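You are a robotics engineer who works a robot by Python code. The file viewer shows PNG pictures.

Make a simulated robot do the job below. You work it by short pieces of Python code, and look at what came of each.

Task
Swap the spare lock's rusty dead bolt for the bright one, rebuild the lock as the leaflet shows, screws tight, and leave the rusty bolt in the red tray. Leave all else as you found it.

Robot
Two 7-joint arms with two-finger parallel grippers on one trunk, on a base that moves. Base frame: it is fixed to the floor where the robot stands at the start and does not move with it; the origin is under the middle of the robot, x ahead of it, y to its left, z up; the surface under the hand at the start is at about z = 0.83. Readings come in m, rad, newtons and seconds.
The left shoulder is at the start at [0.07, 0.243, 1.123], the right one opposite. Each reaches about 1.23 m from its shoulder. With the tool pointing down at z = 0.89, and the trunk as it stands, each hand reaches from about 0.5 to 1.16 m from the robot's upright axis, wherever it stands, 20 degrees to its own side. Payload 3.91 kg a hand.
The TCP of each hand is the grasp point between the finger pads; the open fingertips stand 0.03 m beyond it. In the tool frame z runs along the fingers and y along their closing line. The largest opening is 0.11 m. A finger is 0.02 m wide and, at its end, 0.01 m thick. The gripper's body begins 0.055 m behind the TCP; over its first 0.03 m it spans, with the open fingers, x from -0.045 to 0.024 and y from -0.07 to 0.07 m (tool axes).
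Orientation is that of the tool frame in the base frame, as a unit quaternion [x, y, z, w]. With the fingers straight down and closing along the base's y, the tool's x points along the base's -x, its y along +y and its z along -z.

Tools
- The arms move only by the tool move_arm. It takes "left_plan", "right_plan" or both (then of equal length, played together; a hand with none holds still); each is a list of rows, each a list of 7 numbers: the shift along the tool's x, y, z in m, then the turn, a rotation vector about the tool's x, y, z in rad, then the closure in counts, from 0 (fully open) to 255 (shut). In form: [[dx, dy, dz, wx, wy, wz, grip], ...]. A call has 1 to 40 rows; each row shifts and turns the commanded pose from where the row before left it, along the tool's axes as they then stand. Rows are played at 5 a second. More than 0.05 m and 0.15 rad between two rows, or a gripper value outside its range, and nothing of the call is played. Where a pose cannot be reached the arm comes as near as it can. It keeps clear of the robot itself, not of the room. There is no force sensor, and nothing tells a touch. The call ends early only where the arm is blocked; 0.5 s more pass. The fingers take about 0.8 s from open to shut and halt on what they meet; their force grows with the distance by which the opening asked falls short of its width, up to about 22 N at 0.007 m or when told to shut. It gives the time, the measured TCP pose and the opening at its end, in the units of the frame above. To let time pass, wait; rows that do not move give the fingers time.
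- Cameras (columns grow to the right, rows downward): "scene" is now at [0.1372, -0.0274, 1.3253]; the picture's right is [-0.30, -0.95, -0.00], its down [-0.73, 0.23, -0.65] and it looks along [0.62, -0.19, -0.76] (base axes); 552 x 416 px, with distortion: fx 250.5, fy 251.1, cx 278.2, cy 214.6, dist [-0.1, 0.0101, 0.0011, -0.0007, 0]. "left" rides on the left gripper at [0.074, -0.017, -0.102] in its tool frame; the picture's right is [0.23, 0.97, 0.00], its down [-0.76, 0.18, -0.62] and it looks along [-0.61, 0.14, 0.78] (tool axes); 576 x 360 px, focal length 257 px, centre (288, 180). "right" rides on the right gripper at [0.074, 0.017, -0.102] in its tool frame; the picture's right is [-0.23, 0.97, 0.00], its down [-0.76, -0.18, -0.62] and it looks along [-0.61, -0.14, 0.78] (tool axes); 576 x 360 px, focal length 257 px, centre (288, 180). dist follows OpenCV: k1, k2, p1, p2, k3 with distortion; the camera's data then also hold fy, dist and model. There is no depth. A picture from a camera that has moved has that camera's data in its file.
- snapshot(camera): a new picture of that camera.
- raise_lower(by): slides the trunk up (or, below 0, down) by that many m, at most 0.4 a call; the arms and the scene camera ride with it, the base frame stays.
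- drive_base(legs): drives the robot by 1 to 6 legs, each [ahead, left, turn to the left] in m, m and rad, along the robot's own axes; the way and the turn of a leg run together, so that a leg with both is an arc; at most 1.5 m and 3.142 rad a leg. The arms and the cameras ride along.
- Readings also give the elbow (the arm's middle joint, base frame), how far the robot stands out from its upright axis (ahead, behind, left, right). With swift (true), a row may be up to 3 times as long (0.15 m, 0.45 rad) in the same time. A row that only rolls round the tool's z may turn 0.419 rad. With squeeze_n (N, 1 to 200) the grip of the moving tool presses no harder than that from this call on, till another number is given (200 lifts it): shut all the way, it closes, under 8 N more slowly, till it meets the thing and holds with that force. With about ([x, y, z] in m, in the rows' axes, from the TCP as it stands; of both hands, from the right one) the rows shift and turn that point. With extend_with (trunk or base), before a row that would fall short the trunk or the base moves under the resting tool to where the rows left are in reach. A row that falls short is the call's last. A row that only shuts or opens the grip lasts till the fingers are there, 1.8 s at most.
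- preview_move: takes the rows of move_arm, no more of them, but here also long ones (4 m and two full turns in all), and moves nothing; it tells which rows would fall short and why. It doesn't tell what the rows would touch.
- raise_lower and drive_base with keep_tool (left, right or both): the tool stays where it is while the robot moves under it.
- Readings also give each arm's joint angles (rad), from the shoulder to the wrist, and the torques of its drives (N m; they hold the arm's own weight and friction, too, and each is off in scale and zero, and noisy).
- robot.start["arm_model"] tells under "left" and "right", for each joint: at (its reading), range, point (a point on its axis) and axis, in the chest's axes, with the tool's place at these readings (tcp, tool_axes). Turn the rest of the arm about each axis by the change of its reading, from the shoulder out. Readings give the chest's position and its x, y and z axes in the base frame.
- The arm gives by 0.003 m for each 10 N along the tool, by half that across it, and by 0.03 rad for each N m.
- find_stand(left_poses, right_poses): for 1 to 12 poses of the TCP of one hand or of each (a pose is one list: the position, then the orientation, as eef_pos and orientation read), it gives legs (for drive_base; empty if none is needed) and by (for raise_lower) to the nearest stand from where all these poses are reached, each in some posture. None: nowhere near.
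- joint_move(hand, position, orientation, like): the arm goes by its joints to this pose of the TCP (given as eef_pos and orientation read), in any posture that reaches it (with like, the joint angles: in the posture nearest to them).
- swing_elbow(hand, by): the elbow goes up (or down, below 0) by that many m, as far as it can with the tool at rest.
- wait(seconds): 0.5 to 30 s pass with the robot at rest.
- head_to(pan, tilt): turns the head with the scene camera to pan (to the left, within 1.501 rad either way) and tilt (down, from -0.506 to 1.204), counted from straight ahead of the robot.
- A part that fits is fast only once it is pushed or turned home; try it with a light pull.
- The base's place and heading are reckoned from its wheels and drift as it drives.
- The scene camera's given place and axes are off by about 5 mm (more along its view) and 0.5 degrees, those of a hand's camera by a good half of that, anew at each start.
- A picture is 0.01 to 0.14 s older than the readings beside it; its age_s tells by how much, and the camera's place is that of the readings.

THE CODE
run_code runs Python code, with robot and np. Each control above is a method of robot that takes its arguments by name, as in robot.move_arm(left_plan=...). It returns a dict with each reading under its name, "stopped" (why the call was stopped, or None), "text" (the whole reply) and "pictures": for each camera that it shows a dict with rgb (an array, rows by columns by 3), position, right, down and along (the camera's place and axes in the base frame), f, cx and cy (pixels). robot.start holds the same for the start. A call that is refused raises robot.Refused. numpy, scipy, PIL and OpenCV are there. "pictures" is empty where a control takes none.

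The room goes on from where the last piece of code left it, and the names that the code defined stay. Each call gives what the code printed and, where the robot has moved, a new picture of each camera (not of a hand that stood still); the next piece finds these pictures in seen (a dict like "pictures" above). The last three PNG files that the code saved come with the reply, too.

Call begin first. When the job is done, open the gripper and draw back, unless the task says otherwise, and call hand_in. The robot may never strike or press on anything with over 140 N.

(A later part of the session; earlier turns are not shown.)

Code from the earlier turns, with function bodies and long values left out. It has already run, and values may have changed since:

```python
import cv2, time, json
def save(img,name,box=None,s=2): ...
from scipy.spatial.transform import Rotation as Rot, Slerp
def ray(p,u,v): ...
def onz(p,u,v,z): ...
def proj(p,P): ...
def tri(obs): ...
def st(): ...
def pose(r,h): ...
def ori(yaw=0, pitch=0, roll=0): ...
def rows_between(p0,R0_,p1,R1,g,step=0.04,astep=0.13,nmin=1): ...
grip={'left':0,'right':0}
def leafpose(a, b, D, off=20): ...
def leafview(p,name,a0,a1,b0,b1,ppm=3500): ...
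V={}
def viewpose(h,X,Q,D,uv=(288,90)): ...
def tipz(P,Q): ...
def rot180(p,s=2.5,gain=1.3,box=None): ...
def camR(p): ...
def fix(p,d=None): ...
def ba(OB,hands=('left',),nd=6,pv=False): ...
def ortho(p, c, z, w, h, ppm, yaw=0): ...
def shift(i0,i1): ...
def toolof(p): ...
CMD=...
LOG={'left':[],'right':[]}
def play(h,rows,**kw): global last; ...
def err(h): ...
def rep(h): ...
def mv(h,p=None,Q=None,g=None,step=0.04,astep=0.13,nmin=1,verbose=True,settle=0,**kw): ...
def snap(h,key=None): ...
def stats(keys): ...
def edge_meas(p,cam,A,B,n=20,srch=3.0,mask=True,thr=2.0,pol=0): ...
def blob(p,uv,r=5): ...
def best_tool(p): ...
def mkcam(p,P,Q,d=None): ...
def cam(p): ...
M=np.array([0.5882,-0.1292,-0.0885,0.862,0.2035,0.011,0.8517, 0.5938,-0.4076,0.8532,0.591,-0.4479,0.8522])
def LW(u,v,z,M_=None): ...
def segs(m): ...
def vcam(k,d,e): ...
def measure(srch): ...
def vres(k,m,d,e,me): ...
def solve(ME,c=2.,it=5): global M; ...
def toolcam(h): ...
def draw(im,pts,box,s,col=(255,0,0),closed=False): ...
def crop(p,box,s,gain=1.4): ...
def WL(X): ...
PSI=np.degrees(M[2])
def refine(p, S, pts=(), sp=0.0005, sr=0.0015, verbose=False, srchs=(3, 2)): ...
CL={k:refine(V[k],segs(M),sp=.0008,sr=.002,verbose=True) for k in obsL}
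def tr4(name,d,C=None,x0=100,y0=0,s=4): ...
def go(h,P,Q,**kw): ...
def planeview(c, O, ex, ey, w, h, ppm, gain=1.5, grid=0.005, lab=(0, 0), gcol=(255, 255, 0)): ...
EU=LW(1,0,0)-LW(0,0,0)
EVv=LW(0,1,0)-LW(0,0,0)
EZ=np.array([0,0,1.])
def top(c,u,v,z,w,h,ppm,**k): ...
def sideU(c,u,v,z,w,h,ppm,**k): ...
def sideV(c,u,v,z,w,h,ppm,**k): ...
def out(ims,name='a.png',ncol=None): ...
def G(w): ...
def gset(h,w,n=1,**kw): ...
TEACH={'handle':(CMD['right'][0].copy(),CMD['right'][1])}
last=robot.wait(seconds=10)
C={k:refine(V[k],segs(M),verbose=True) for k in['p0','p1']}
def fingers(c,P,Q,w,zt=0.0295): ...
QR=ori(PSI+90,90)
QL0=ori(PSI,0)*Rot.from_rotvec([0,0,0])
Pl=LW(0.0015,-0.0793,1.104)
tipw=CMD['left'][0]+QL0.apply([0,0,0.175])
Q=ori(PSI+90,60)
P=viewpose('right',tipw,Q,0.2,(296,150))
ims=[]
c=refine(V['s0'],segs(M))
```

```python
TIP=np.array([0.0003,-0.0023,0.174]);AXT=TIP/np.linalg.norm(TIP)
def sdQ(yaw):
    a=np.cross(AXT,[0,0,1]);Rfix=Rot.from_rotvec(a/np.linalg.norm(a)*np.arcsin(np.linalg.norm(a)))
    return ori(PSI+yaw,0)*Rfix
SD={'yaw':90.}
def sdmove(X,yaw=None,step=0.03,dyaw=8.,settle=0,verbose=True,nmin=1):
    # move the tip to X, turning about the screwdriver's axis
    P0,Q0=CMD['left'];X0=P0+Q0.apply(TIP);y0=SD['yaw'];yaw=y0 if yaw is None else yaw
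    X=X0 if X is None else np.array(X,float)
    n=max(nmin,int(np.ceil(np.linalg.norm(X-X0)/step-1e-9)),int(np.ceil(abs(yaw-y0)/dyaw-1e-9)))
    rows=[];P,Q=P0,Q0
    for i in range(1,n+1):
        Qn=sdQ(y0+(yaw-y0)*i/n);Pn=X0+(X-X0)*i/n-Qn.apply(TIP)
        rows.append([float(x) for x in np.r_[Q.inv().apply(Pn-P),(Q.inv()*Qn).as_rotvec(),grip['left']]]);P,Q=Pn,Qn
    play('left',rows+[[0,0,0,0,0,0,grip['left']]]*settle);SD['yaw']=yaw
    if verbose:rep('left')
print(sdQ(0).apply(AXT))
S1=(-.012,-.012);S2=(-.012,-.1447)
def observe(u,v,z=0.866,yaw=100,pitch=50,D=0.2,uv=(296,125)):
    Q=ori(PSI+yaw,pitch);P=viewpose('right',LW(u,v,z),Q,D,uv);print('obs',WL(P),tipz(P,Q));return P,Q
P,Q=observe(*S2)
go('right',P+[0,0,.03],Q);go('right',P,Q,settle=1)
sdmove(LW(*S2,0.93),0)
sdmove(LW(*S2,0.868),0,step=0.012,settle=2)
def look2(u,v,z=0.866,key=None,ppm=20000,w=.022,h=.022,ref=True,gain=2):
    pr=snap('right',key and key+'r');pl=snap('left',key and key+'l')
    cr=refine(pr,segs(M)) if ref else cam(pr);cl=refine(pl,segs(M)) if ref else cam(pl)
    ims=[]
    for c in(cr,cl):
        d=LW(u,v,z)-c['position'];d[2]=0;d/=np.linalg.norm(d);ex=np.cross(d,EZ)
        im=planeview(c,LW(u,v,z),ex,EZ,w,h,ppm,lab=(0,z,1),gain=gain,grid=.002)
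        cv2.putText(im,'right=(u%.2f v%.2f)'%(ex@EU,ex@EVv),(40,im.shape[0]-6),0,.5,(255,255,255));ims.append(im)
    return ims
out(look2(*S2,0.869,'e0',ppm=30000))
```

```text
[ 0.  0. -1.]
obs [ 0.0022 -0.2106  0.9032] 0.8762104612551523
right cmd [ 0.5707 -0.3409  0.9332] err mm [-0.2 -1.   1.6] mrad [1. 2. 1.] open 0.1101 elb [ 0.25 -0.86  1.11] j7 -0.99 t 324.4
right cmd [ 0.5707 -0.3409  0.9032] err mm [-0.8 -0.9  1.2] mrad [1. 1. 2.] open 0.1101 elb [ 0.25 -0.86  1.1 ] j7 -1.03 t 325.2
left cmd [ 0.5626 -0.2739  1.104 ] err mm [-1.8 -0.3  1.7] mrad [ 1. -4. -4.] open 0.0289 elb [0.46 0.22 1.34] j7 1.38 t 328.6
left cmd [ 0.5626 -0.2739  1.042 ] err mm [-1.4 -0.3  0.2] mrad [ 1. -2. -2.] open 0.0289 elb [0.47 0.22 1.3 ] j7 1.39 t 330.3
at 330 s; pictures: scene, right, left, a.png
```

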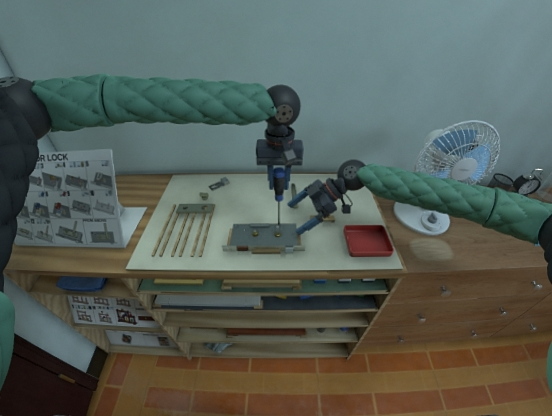

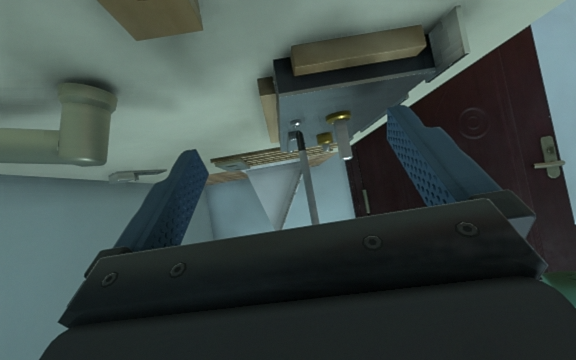

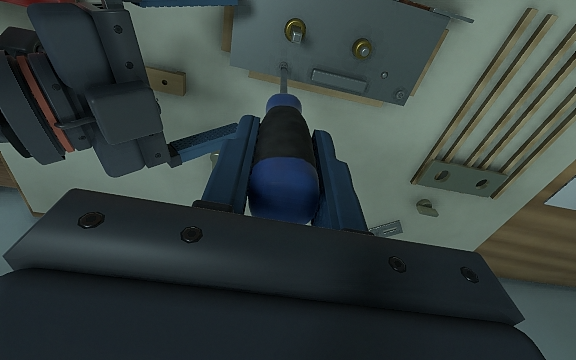

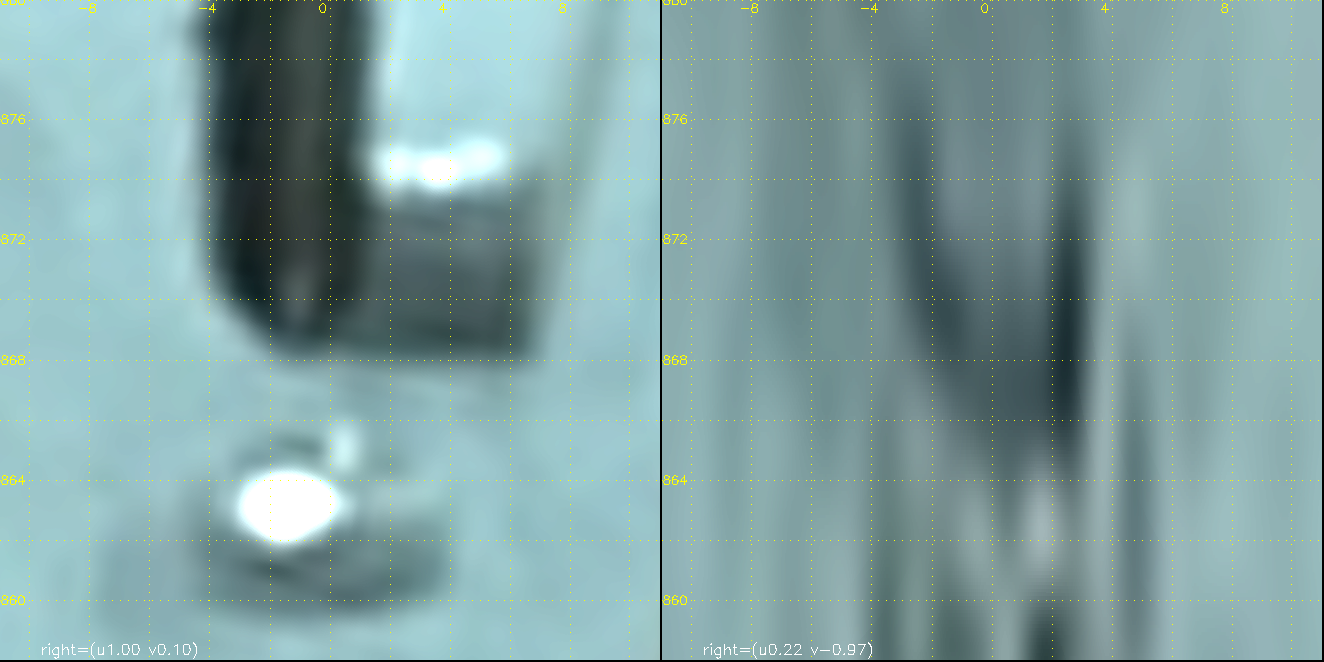

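```python
P,Q=observe(*S2,yaw=72,pitch=50,D=0.2)
go('right',P,Q,settle=1)
OFF=np.array([0.0007,0,0])
def SP(S,z,off=None):
    o=OFF if off is None else off
    return LW(S[0]+o[0],S[1]+o[1],z+o[2])
sdmove(SP(S2,0.869),-180,settle=2)
out(look2(*S2,0.869,'e1',ppm=30000))
```

```text
obs [-0.0304 -0.2096  0.9032] 0.8762104612551525
right cmd [ 0.5384 -0.3369  0.9032] err mm [-0.7 -1.3  0.7] mrad [ 3. -1.  2.] open 0.1101 elb [ 0.22 -0.89  1.13] j7 -0.11 t 331.7
left cmd [ 0.5633 -0.274   1.043 ] err mm [-2.1 -0.7 -1. ] mrad [ 7. -1. -2.] open 0.0289 elb [0.47 0.22 1.27] j7 -1.75 t 337.0
at 337 s; pictures: scene, right, left, a.png
```

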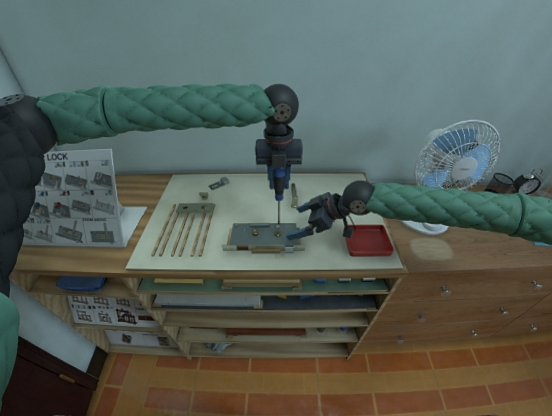

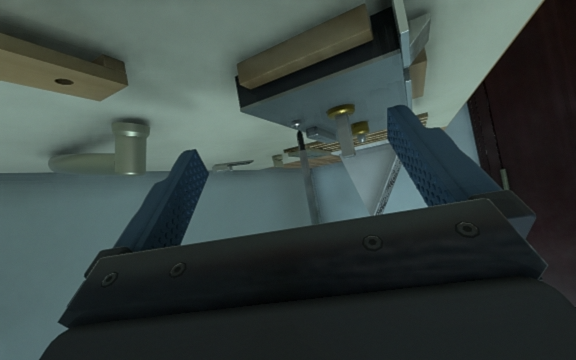

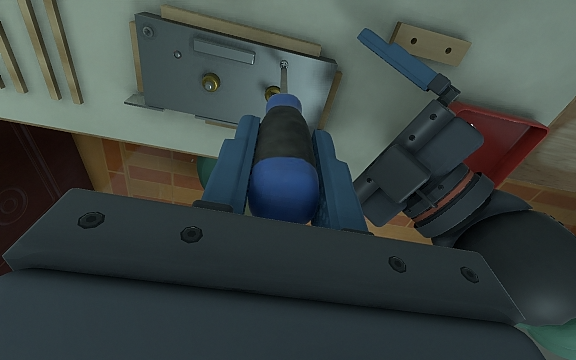

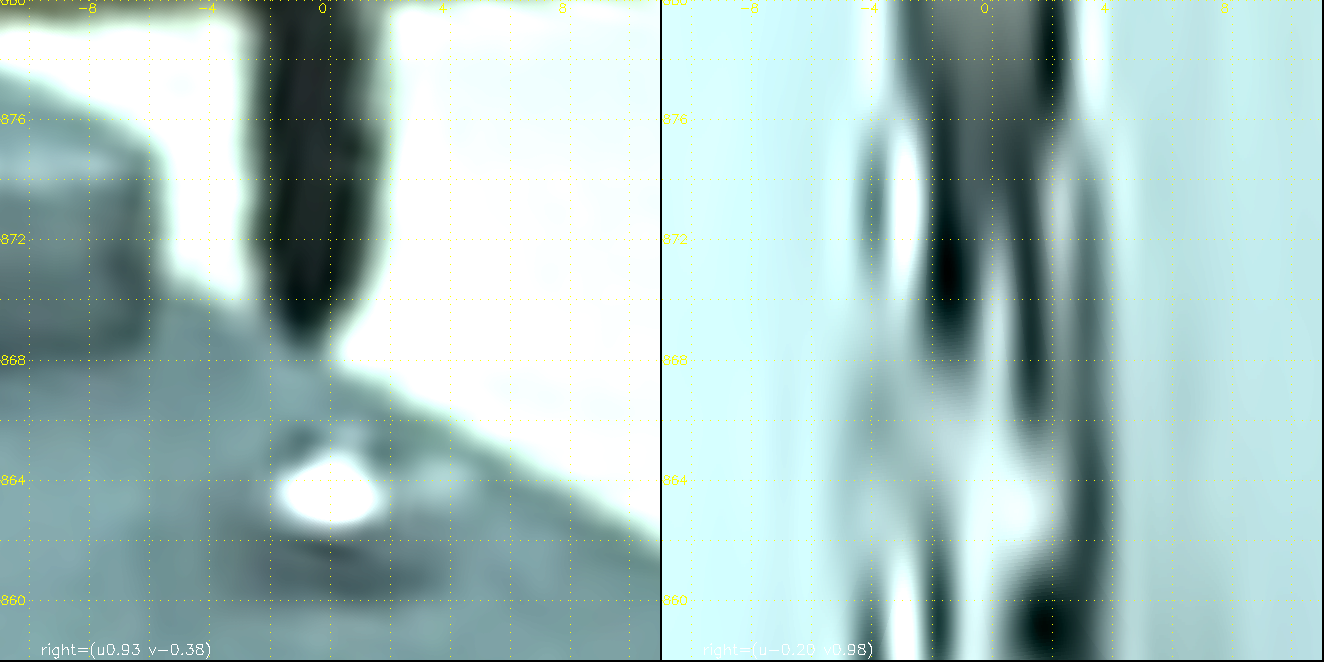

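```python
OFF=np.array([0.0015,0,0])
ims=[]
for z in[0.866,0.863,0.8605]:
    sdmove(SP(S2,z),settle=2,step=0.0015);print(last['left_joint torques'])
    ims+=look2(*S2,0.869,'e2',ppm=20000,gain=1.3)
out(ims[0::2]+ims[1::2],ncol=3)
```

```text
left cmd [ 0.5641 -0.2741  1.04  ] err mm [ 0.  -0.6 -0.4] mrad [ 7. -1. -2.] open 0.0289 elb [0.47 0.22 1.27] j7 -1.76 t 338.1
[46.41, -1.9, 23.77, -0.01, -0.07, -0.03, -0.97]
left cmd [ 0.5641 -0.2741  1.037 ] err mm [-2.  -1.7 -0.6] mrad [ 7. -1. -2.] open 0.0289 elb [0.47 0.22 1.27] j7 -1.75 t 339.0
[49.61, -2.59, 24.95, 2.52, -0.07, -0.61, -1.12]
left cmd [ 0.5641 -0.2741  1.0345] err mm [-1.9 -1.5  2. ] mrad [ 7. -1. -2.] open 0.0289 elb [0.47 0.22 1.27] j7 -1.75 t 339.9
[44.37, -1.17, 25.2, -0.74, -0.02, -0.22, -0.88]
at 340 s; pictures: scene, left, a.png
```

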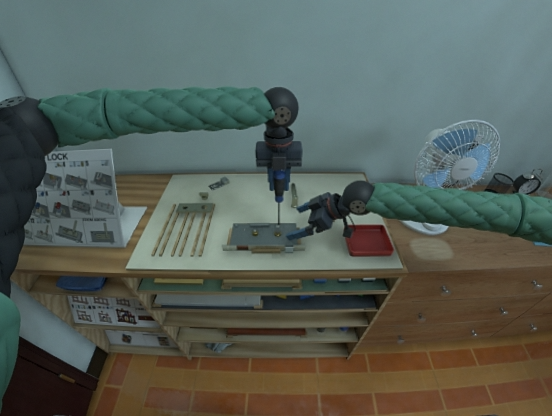

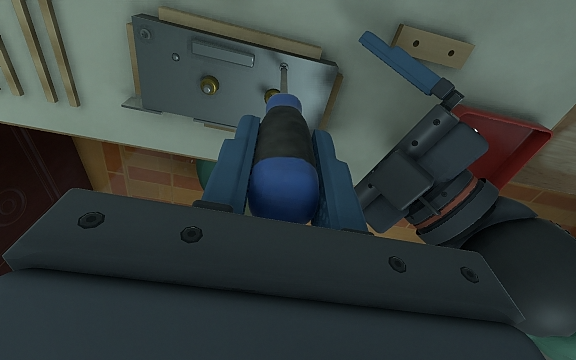

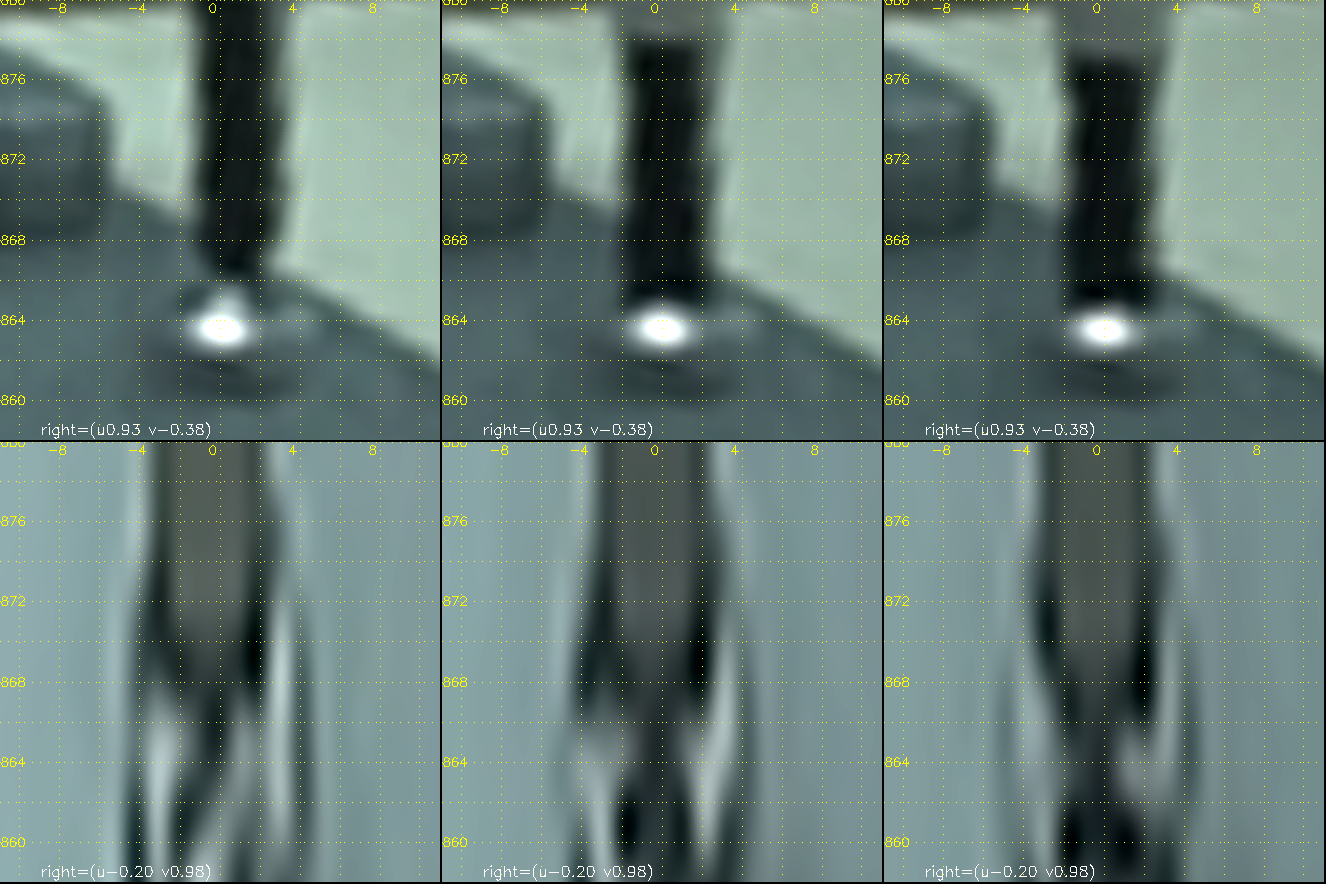

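```python
CR=refine(snap('right'),segs(M))
def band(S,c=None,p=None):
    # height of the black/steel boundary on the shaft, and its side offset
    c=dict(c or CR);c['rgb']=(p or snap('right'))['rgb']
    d=LW(*S,0.88)-c['position'];d[2]=0;d/=np.linalg.norm(d);ex=np.cross(d,EZ)
    im=planeview(c,LW(*S,0.88),ex,EZ,.016,.036,10000,gain=1,grid=0).astype(float).mean(2)
    row=im[215:245].mean(0);k=np.convolve(row,np.ones(45)/45,'same');x=25+np.argmin(k[25:-25])
    col=im[:,x-10:x+10].mean(1);g=-(col[8:]-col[:-8]);g[250:]=0;j=np.argmax(g);w=np.maximum(g[max(0,j-10):j+11]-.5*g[j],0);jj=(w*np.arange(max(0,j-10),j+11)).sum()/w.sum()+4.5
    return round(898-jj/10,2),round(x/10-8,1),planeview(c,LW(*S,0.872),ex,EZ,.016,.03,14000,gain=1.4,grid=.002,lab=(0,.872,1))
ims=[]
sdmove(SP(S2,0.860),settle=1);b=band(S2);print(b[:2]);ims.append(b[2])
for y in[-172,-160,-135,-90,-45]:
    sdmove(SP(S2,0.860),y,dyaw=4,settle=1);b=band(S2);print(y,b[:2],last['left_joint torques']);ims.append(b[2])
out(ims)
```

```text
left cmd [ 0.5641 -0.2741  1.034 ] err mm [-1.9 -1.4  2.5] mrad [ 7. -1. -2.] open 0.0289 elb [0.47 0.22 1.27] j7 -1.76 t 340.5
(np.float64(876.87), np.float64(0.4))
left cmd [ 0.5641 -0.2741  1.034 ] err mm [-1.4 -1.2  2.5] mrad [ 3.  3. -2.] open 0.0289 elb [0.47 0.22 1.26] j7 -1.62 t 341.3
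-172 (np.float64(877.1), np.float64(0.3)) [44.34, -2.44, 23.21, 1.0, -0.1, -0.41, -1.19]
left cmd [ 0.5641 -0.2741  1.034 ] err mm [-2.  -1.3  2.6] mrad [ 5.  3. -9.] open 0.0289 elb [0.47 0.22 1.27] j7 -1.41 t 342.3
-160 (np.float64(877.17), np.float64(0.7)) [43.22, -0.42, 23.59, 0.23, -0.26, -0.53, -1.19]
left cmd [ 0.5641 -0.2741  1.034 ] err mm [-1.8 -1.2  2.6] mrad [ 6.  3. -4.] open 0.0289 elb [0.47 0.22 1.27] j7 -0.97 t 344.1
-135 (np.float64(877.0), np.float64(0.4)) [44.54, -3.6, 22.86, 0.87, -0.15, -0.64, -1.08]
left cmd [ 0.5641 -0.2741  1.034 ] err mm [-1.8 -1.3  2.7] mrad [ 4.  3. -7.] open 0.0289 elb [0.47 0.22 1.27] j7 -0.18 t 346.7
-90 (np.float64(877.16), np.float64(0.2)) [44.02, -2.02, 22.17, 1.72, -0.41, -0.27, -0.86]
left cmd [ 0.5641 -0.2741  1.034 ] err mm [-1.5 -1.6  2.8] mrad [ 3.  4. -1.] open 0.0289 elb [0.47 0.22 1.28] j7 0.60 t 349.5
-45 (np.float64(877.17), np.float64(0.3)) [42.94, -1.3, 21.55, 1.09, -0.32, -0.4, -1.05]
at 350 s; pictures: scene, left, a.png
```

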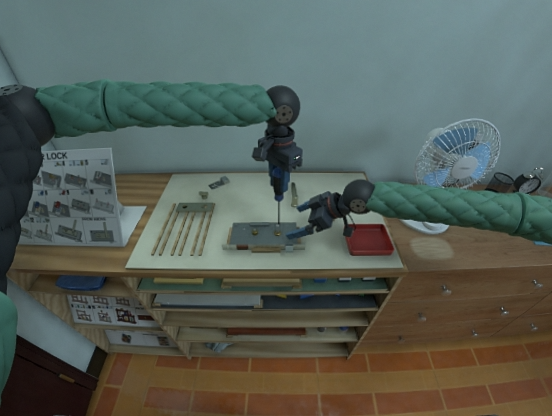

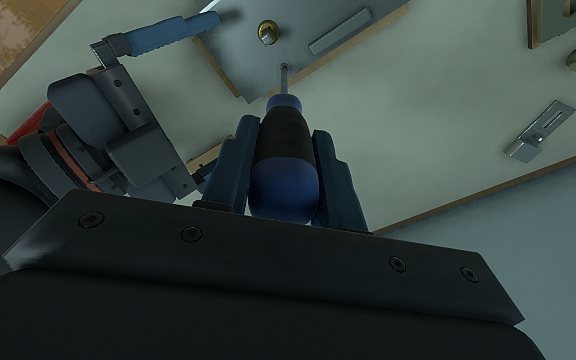

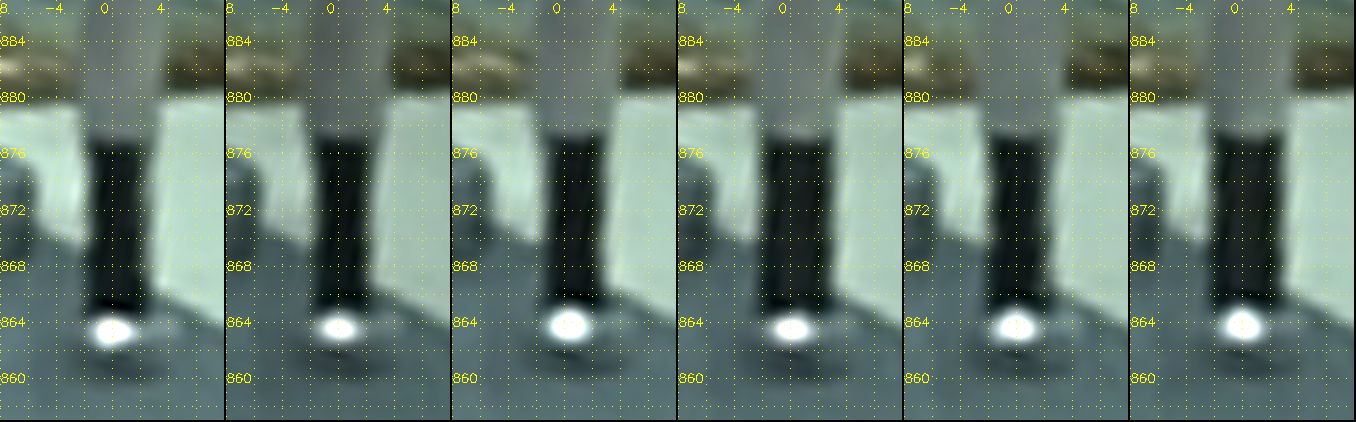

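```python
sdmove(SP(S2,0.8603),45,dyaw=6,settle=1);b=band(S2);print(b[:2],last['left_joint torques'])
sdmove(SP(S2,0.885),step=0.004,settle=1)
p=snap('left','e3l');c=refine(p,segs(M),verbose=True);b2=band(S2)
out([b[2],b2[2],top(c,*S2,.8645,.016,.016,25000,gain=1.6,grid=.002),crop(p,(260,40,310,100),7)])
```

```text
left cmd [ 0.5641 -0.2741  1.0343] err mm [-1.6 -1.2  2.7] mrad [ 1. -0. -2.] open 0.0289 elb [0.47 0.22 1.3 ] j7 2.17 t 353.2
(np.float64(877.36), np.float64(0.4)) [42.24, -2.78, 22.07, 1.29, 0.17, -0.54, -0.84]
left cmd [ 0.5641 -0.2741  1.059 ] err mm [-2.5 -1.1  0.4] mrad [ 2. -2. -4.] open 0.0289 elb [0.47 0.22 1.31] j7 2.16 t 354.9
refine [-0.2 -0.6  0.2 -0.7  0.4 -0.3] n 30 med 0.34
at 355 s; pictures: scene, left, a.png
```

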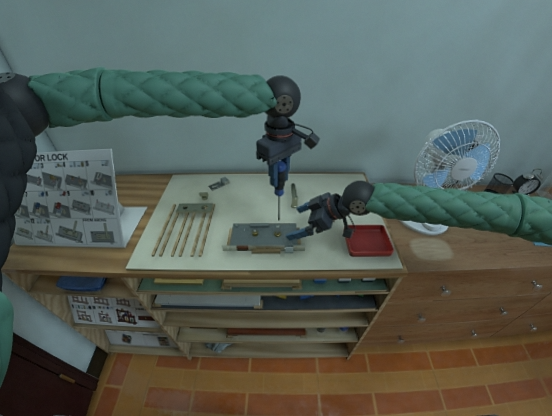

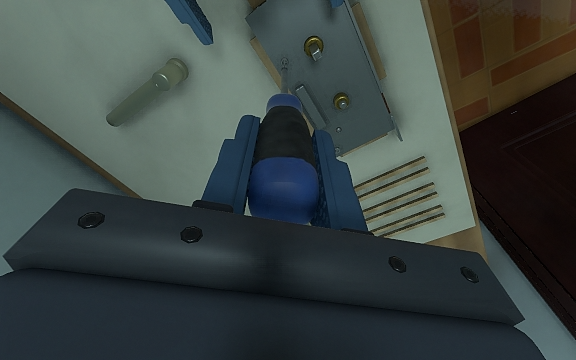

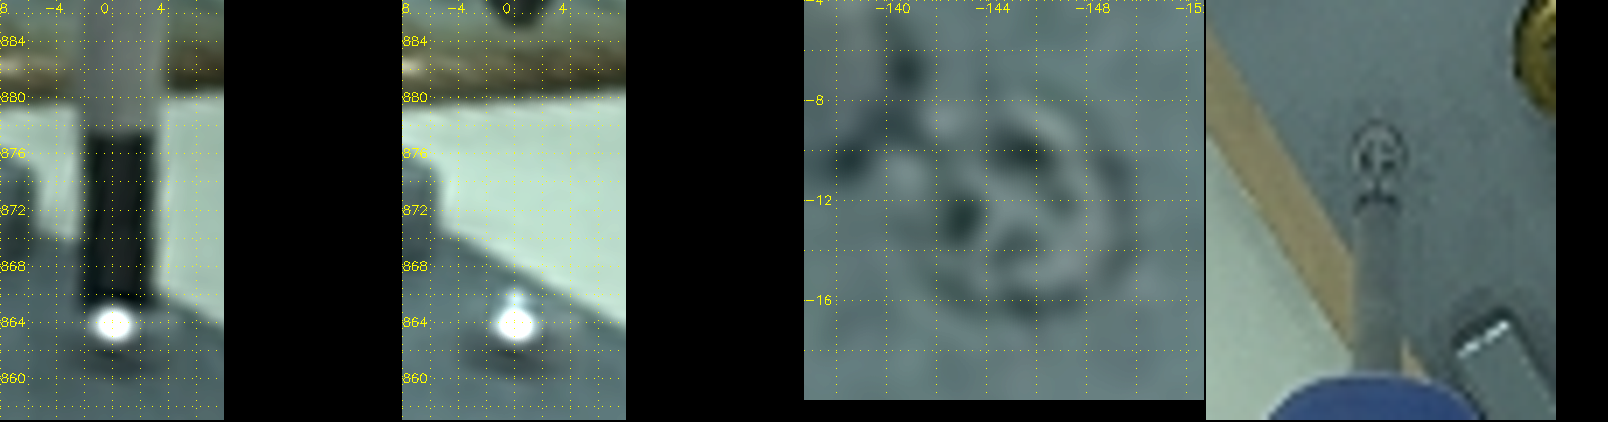

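```python
def stroke(S,zseat,ya=-225,yb=45,push=0.002,rise=0.0005,lift=0.006,tol=0.9,dyaw=7):
    # zseat: expected seated tip height
    sdmove(SP(S,zseat+lift),ya,dyaw=8.5,settle=1,verbose=False)
    b0=band(S)
    sdmove(SP(S,zseat-push),step=0.002,settle=1,verbose=False)
    b1=band(S);exp=(zseat+0.015)*1000
    ok=abs(b1[0]-exp)<tol
    if not ok:
        print('not seated',b0[:2],b1[:2],exp);return False,[b0[2],b1[2]],zseat
    sdmove(SP(S,zseat-push+rise),yb,dyaw=dyaw,settle=1,verbose=False)
    b2=band(S);tq=last['left_joint torques'][6]
    sdmove(SP(S,zseat+lift+rise),step=0.002,settle=1,verbose=False)
    b3=band(S)
    print('above',b0[:2],'seat',b1[:2],'end',b2[:2],'tq',tq,'lifted',b3[:2],'t',last['time'])
    return True,[b1[2],b2[2],b3[2]],b2[0]/1000-0.015
zs=0.8623;ims=[]
for i in range(2):
    ok,im,zs=stroke(S2,zs);ims+=im
    if not ok:break
out(ims)
```

```text
above (np.float64(884.13), np.float64(0.9)) seat (np.float64(877.33), np.float64(0.5)) end (np.float64(877.96), np.float64(0.8)) tq -0.96 lifted (np.float64(883.87), np.float64(0.8)) t 372.2
above (np.float64(884.06), np.float64(0.7)) seat (np.float64(877.87), np.float64(0.5)) end (np.float64(878.39), np.float64(0.1)) tq -0.92 lifted (np.float64(883.31), np.float64(-0.3)) t 389.6
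at 390 s; pictures: scene, left, a.png
```

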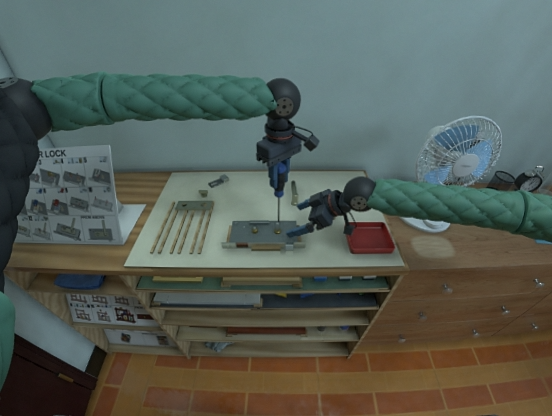

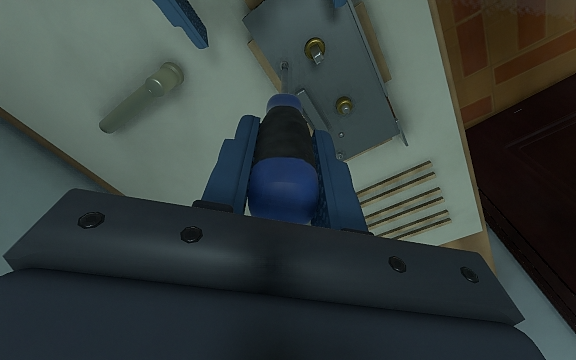

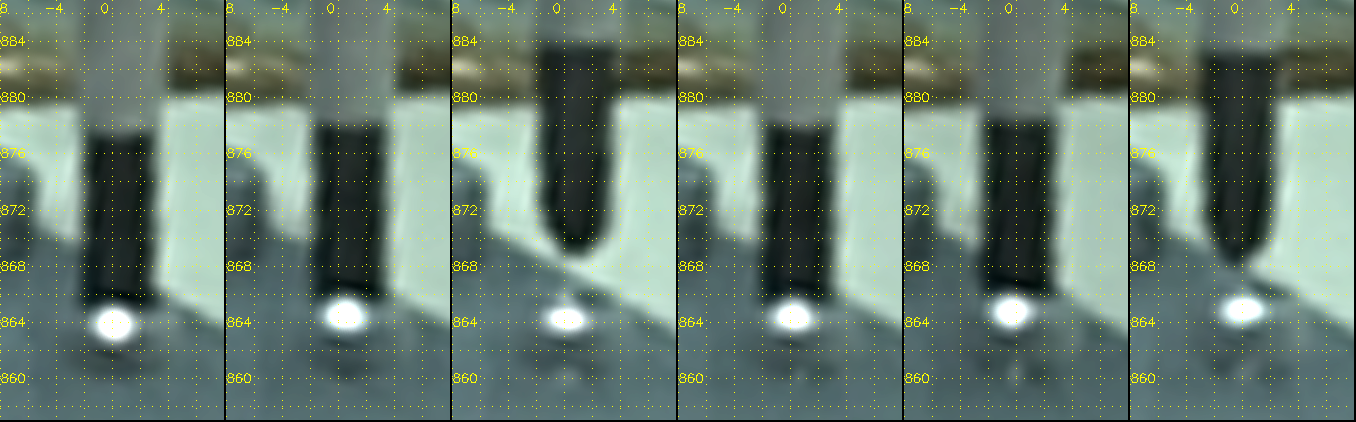

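```python
ims=[]
for i in range(1):
    ok,im,zs=stroke(S2,zs,lift=0.007);ims+=im
    if not ok:break
out(ims);print(last['chest position'],last['trunk travel left (down, up)'])
```

```text
above (np.float64(883.25), np.float64(1.1)) seat (np.float64(878.53), np.float64(0.6)) end (np.float64(879.37), np.float64(0.4)) tq -1.19 lifted (np.float64(883.45), np.float64(0.1)) t 407.3
[-0.1157, -0.2065, 1.2001] [-0.648, 0.292]
at 407 s; pictures: scene, a.png
```

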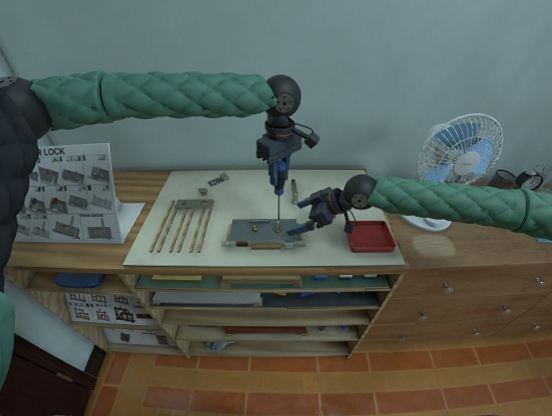

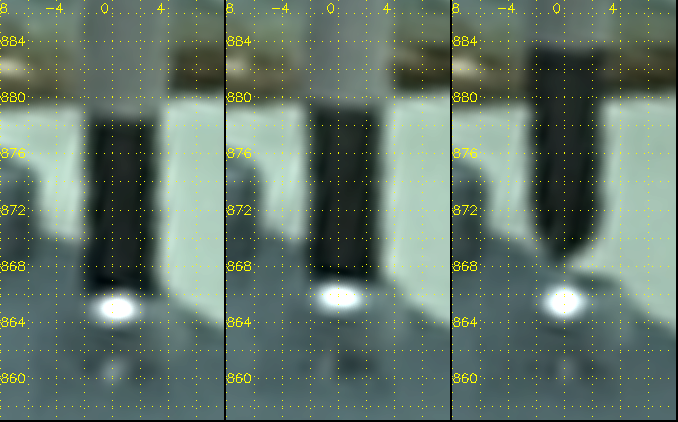

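```python
rep('left');rep('right');print(last['text'])
p=snap('left','e4l');c=refine(p,segs(M),verbose=True);print(WL(c['tool'][0])*1000,WL(CMD['left'][0])*1000)
out([crop(V[k],(230,40,340,230),4) for k in['e0l','e3l','e4l']])
```

```text
left cmd [ 0.5641 -0.2741  1.0449] err mm [-1.7 -2.7 -1.7] mrad [  4.  -3. -13.] open 0.0289 elb [0.47 0.22 1.28] j7 2.15 t 407.3
right cmd [ 0.5384 -0.3369  0.9032] err mm [-0.8 -1.2  1.7] mrad [-1.  2.  1.] open 0.1101 elb [ 0.22 -0.9   1.12] j7 -0.10 t 407.3
time: 407.3
left_eef_pos: [0.5624, -0.2768, 1.0432]
left_orientation: [-0.334, 0.943, 0.008, 0.001]
left_opening: 0.0289
left_joint angles: [1.747, 0.51, -1.705, 1.908, 1.693, -1.489, 2.155]
left_joint torques: [48.35, -2.22, 24.94, 1.12, 0.14, -0.48, -0.91]
left_elbow: [0.4663, 0.2168, 1.2825]
right_eef_pos: [0.5376, -0.3381, 0.9049]
right_orientation: [-0.499, 0.757, 0.233, 0.352]
right_opening: 0.1101
right_joint angles: [1.332, 0.935, -1.637, 2.115, 1.384, -0.552, -0.105]
right_joint torques: [26.56, 3.34, 15.97, 4.22, 0.17, 0.83, -0.4]
right_elbow: [0.2166, -0.896, 1.1167]
left joints allow a turn about the tool's z of: [5.061, -0.873]
trunk travel left (down, up): [-0.648, 0.292]
robot x, y, heading: [-0.1298, -0.2028, -0.096]
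stands out: [0.751, 0.27, 0.552, 0.738]
chest position: [-0.1157, -0.2065, 1.2001]
chest axes: [[0.9955, -0.0939, -0.0098], [0.0939, 0.9956, 0.0016], [0.0096, -0.0025, 1.0]]
head pan, tilt: [0.0, 0.752]
refine [-0.8  0.  -0.4 -0.5  1.4  0.6] n 33 med 0.71
[ -11.875  -146.0087 1043.6011] [ -10.5    -144.7    1044.9055]
at 407 s; pictures: a.png
```

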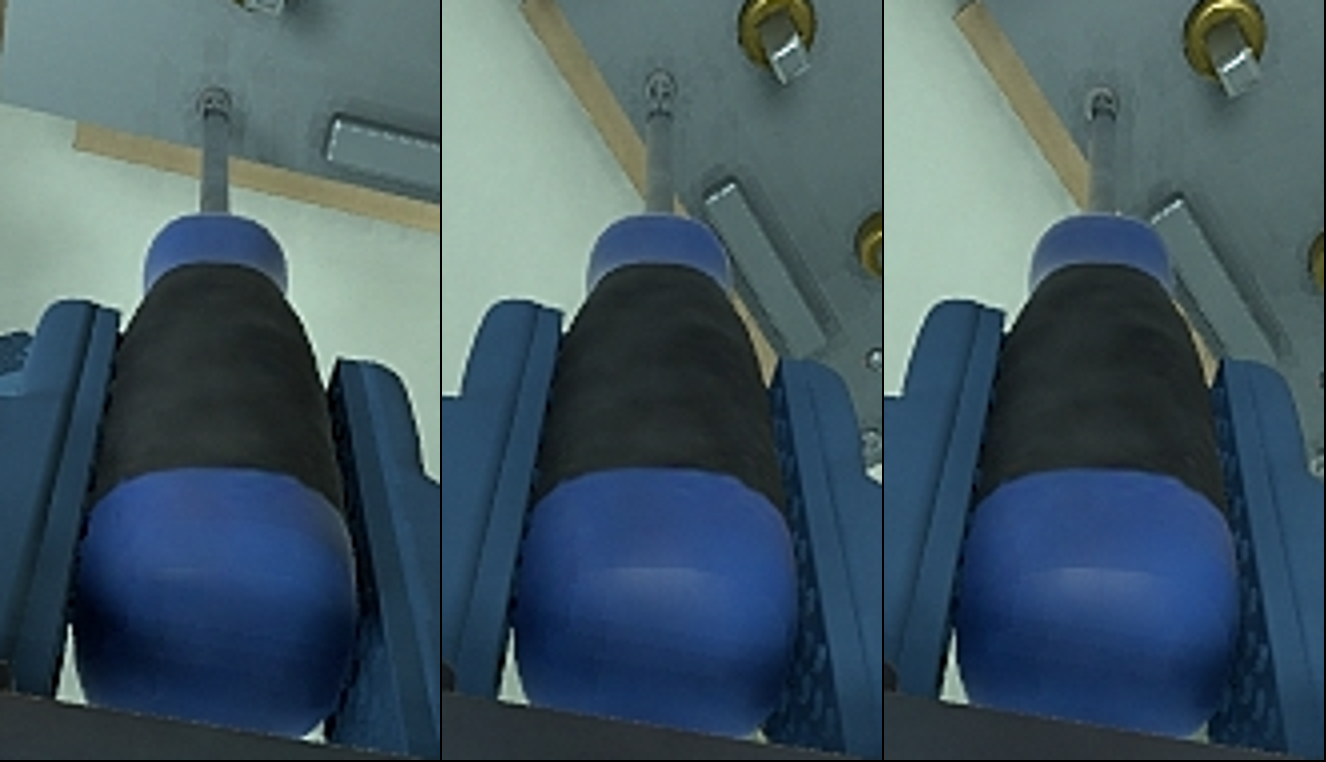

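```python
last=robot.wait(seconds=2);rep('left');print(band(S2)[:2],last['chest position'])
for z in[0.875,0.872,0.876]:
    sdmove(SP(S2,z),settle=3);print(z,band(S2)[:2],last['chest position'])
```

```text
left cmd [ 0.5641 -0.2741  1.0449] err mm [-1.6 -2.6 -1.9] mrad [  4.  -3. -13.] open 0.0289 elb [0.47 0.22 1.28] j7 2.15 t 409.3
(np.float64(883.5), np.float64(0.1)) [-0.1157, -0.2065, 1.2001]
left cmd [ 0.5641 -0.2741  1.049 ] err mm [ 0.7 -1.3 -1.8] mrad [  4.  -3. -13.] open 0.0289 elb [0.47 0.21 1.28] j7 2.15 t 410.2
0.875 (np.float64(888.05), np.float64(0.3)) [-0.1157, -0.2065, 1.2001]
left cmd [ 0.5641 -0.2741  1.046 ] err mm [-2.1 -1.5 -2.1] mrad [  4.  -3. -13.] open 0.0289 elb [0.47 0.22 1.28] j7 2.15 t 411.1
0.872 (np.float64(884.9), np.float64(-0.1)) [-0.1157, -0.2065, 1.2001]
left cmd [ 0.5641 -0.2741  1.05  ] err mm [-2.5 -0.4 -2. ] mrad [  6.  -3. -13.] open 0.0289 elb [0.47 0.21 1.29] j7 2.15 t 412.0
0.876 (np.float64(889.02), np.float64(0.1)) [-0.1165, -0.2058, 1.2051]
at 412 s; pictures: scene, left
```

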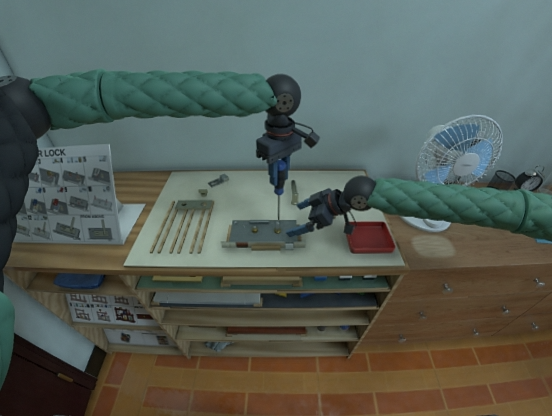

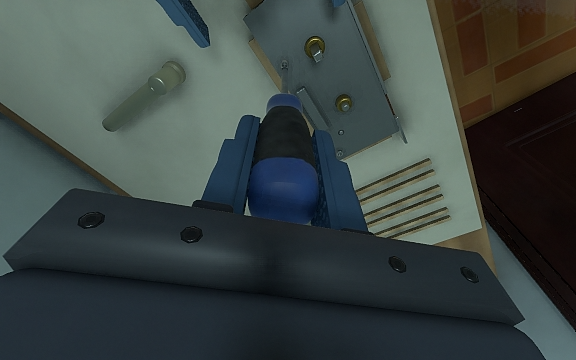

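```python
def follow(h,poses,g=None,settle=0,**kw):
    g=grip[h] if g is None else g
    P,Q=CMD[h];rows=[]
    for Pn,Qn in poses:
        d=np.round(Q.inv().apply(Pn-P),4);w=np.round((Q.inv()*Qn).as_rotvec(),3)
        rows.append([float(x) for x in np.r_[d,w,g]]);P=P+Q.apply(d);Q=Q*Rot.from_rotvec(w)
    play(h,rows+[[0,0,0,0,0,0,g]]*settle,**kw)
    LOG[h].append((CMD[h][0].copy(),CMD[h][1],*err(h)))
def mv(h,p=None,Q=None,g=None,step=0.04,astep=0.13,nmin=1,verbose=True,settle=0,**kw):
    p0,Q0=CMD[h]
    p=p0 if p is None else np.array(p,float)
    if Q is None:Q=Q0
    rv=(Q0.inv()*Q).as_rotvec()
    n=max(nmin,int(np.ceil(np.linalg.norm(p-p0)/step-1e-6)),int(np.ceil(np.linalg.norm(rv)/astep-1e-6)))
    follow(h,[(p0+(p-p0)*i/n,Q0*Rot.from_rotvec(rv*i/n)) for i in range(1,n+1)],g,settle,**kw)
    if verbose:rep(h)
    return last
def sdmove(X,yaw=None,step=0.03,dyaw=8.,settle=0,verbose=True,nmin=1):
    P0,Q0=CMD['left'];X0=P0+Q0.apply(TIP);y0=SD['yaw'];yaw=y0 if yaw is None else yaw
    X=X0 if X is None else np.array(X,float)
    n=max(nmin,int(np.ceil(np.linalg.norm(X-X0)/step-1e-6)),int(np.ceil(abs(yaw-y0)/min(dyaw,8.3)-1e-6)))
    ps=[]
    for i in range(1,n+1):
        Qn=sdQ(y0+(yaw-y0)*i/n);ps.append((X0+(X-X0)*i/n-Qn.apply(TIP),Qn))
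    follow('left',ps,None,settle);SD['yaw']=yaw
    if verbose:rep('left')
def resync(h,amp=0.003,aamp=0.02,apply=True):
    # wiggle in free air; the mean reading gives the true commanded pose
    P,Q=CMD[h];E=[]
    for d,w in [((1,1,0),(1,0,1)),((-1,-1,1),(-1,0,-1)),((1,-1,0),(0,1,-1)),((-1,1,1),(0,-1,1)),((1,0,0),(1,1,0)),((-1,0,1),(-1,-1,0)),((0,1,0),(1,-1,0)),((0,-1,1),(-1,1,0))]:
        follow(h,[(P+np.array(d)*amp,Rot.from_rotvec(np.array(w)*aamp)*Q)],settle=1);E.append(np.r_[err(h)])
    follow(h,[(P,Q)],settle=1)
    m=np.mean(E,0);print(h,'resync',m.round(1),'sd',np.std(E,0).round(1))
    if apply:CMD[h]=[CMD[h][0]+m[:3]/1000,Rot.from_rotvec(m[3:]/1000)*CMD[h][1]]
sdmove(SP(S2,0.89));resync('left',aamp=0.012)
OFF=np.zeros(3)
sdmove(SP(S2,0.872),settle=2,step=0.006);b=band(S2);print(b[:2])
sdmove(SP(S2,0.872),-225,settle=2);b2=band(S2);print(b2[:2])
out([b[2],b2[2]]+look2(*S2,0.871,ppm=19000,gain=1.3))
```

```text
left cmd [ 0.5641 -0.2741  1.064 ] err mm [-1.9 -2.  -2.2] mrad [  4.  -3. -13.] open 0.0289 elb [0.47 0.22 1.3 ] j7 2.15 t 412.7
left resync [ -2.1  -1.5  -1.9   0.6  -2.5 -13.4] sd [0.5 0.6 0.5 2.5 2.2 2.1]
left cmd [ 0.5626 -0.2739  1.046 ] err mm [ 0.7 -0.1  0.2] mrad [-2.  1. -4.] open 0.0289 elb [0.47 0.22 1.29] j7 2.17 t 419.6
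(np.float64(887.34), np.float64(0.3))
left cmd [ 0.5626 -0.2739  1.046 ] err mm [ 0.2 -0.6 -0.4] mrad [ 3. -1.  1.] open 0.0289 elb [0.47 0.22 1.26] j7 -2.54 t 427.1
(np.float64(886.56), np.float64(0.9))
at 427 s; pictures: scene, left, a.png
```

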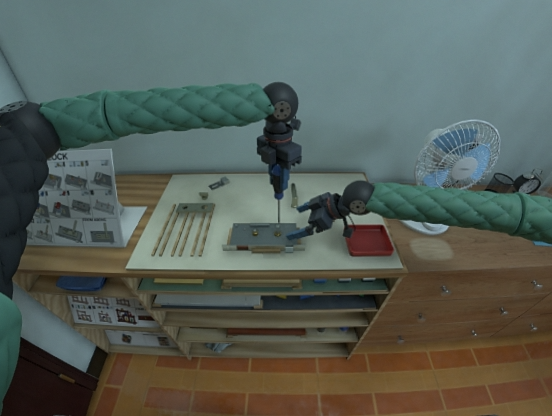

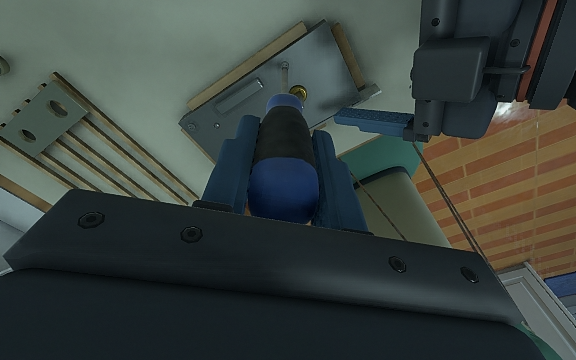

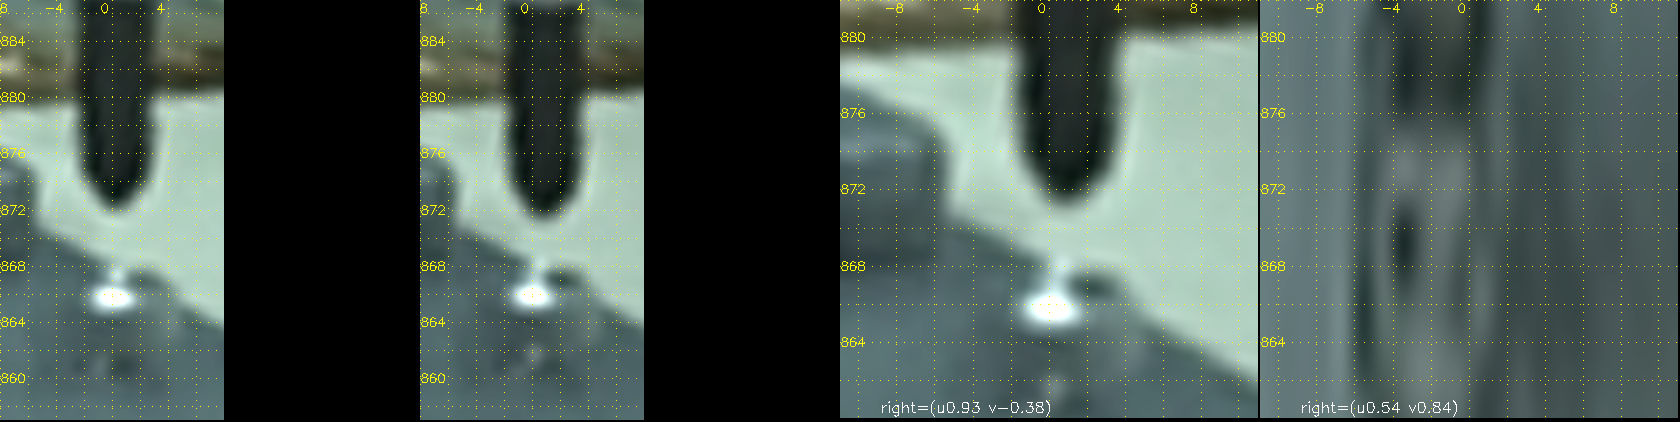

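```python
zs=0.8640;ims=[]
for i in range(1):
    ok,im,zs=stroke(S2,zs,lift=0.007);ims+=im
    if not ok:break
out(ims);rep('left')
```

```text
above (np.float64(885.86), np.float64(0.9)) seat (np.float64(879.3), np.float64(0.6)) end (np.float64(880.03), np.float64(0.5)) tq -0.75 lifted (np.float64(886.81), np.float64(-0.6)) t 438.7
left cmd [ 0.5625 -0.2739  1.0455] err mm [ 1.8  0.6 -0.3] mrad [ 4. -1. -2.] open 0.0289 elb [0.47 0.22 1.28] j7 2.17 t 438.7
at 439 s; pictures: scene, left, a.png
```

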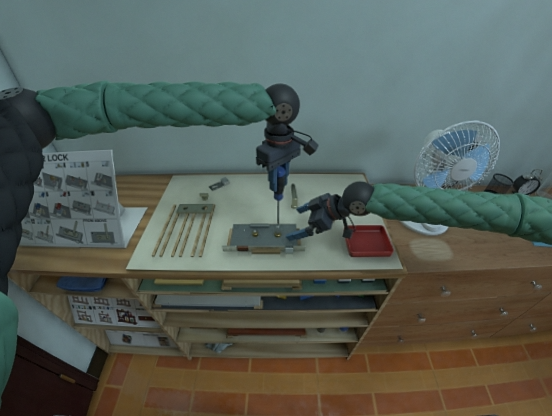

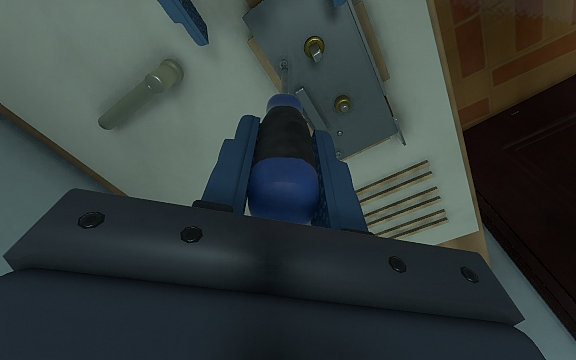

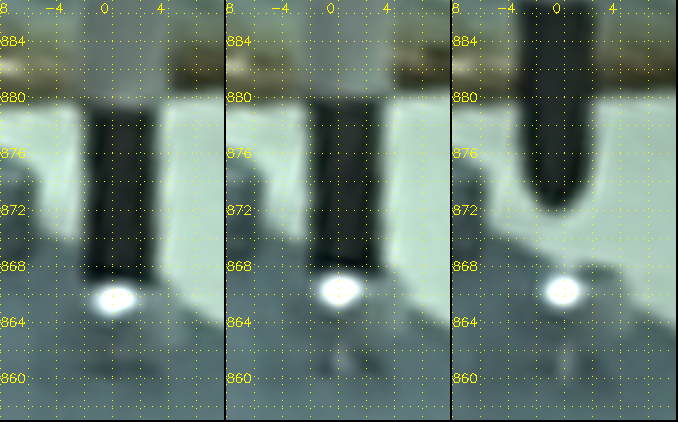

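```python
def glint(im):
    g=cv2.GaussianBlur(im.astype(np.float32).min(2),(0,0),6)[:,70:155];j=np.unravel_index(np.argmax(g),g.shape)
    return round(887-j[0]/14,1),round(float(g.max()))
ims=[]
for i in range(4):
    z0=zs
    ok,im,zs=stroke(S2,zs,lift=0.007,rise=0.0006);ims+=im[1:]
    if not ok:break
    g1,g2=glint(im[1]),glint(im[2]);print(g1,g2)
    if abs(g2[0]-g1[0])>1.5 or zs-z0<0.0002:break
out(ims,ncol=min(6,len(ims)));rep('left')
```

```text
above (np.float64(886.65), np.float64(-0.1)) seat (np.float64(879.8), np.float64(0.5)) end (np.float64(880.56), np.float64(0.3)) tq -0.76 lifted (np.float64(888.39), np.float64(-0.2)) t 457.0
(np.float64(867.0), 245) (np.float64(867.0), 248)
above (np.float64(888.13), np.float64(0.3)) seat (np.float64(880.25), np.float64(0.6)) end (np.float64(881.09), np.float64(0.2)) tq -1.05 lifted (np.float64(888.82), np.float64(-0.2)) t 474.7
(np.float64(867.6), 243) (np.float64(867.5), 243)
above (np.float64(888.55), np.float64(-0.3)) seat (np.float64(880.91), np.float64(1.0)) end (np.float64(881.08), np.float64(0.1)) tq -1.08 lifted (np.float64(889.12), np.float64(-0.5)) t 493.0
(np.float64(867.5), 234) (np.float64(867.4), 236)
left cmd [ 0.5626 -0.2739  1.0477] err mm [ 0.1 -0.6  0.2] mrad [ 1.  4. -2.] open 0.0289 elb [0.47 0.22 1.26] j7 2.17 t 493.0
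at 493 s; pictures: scene, a.png
```

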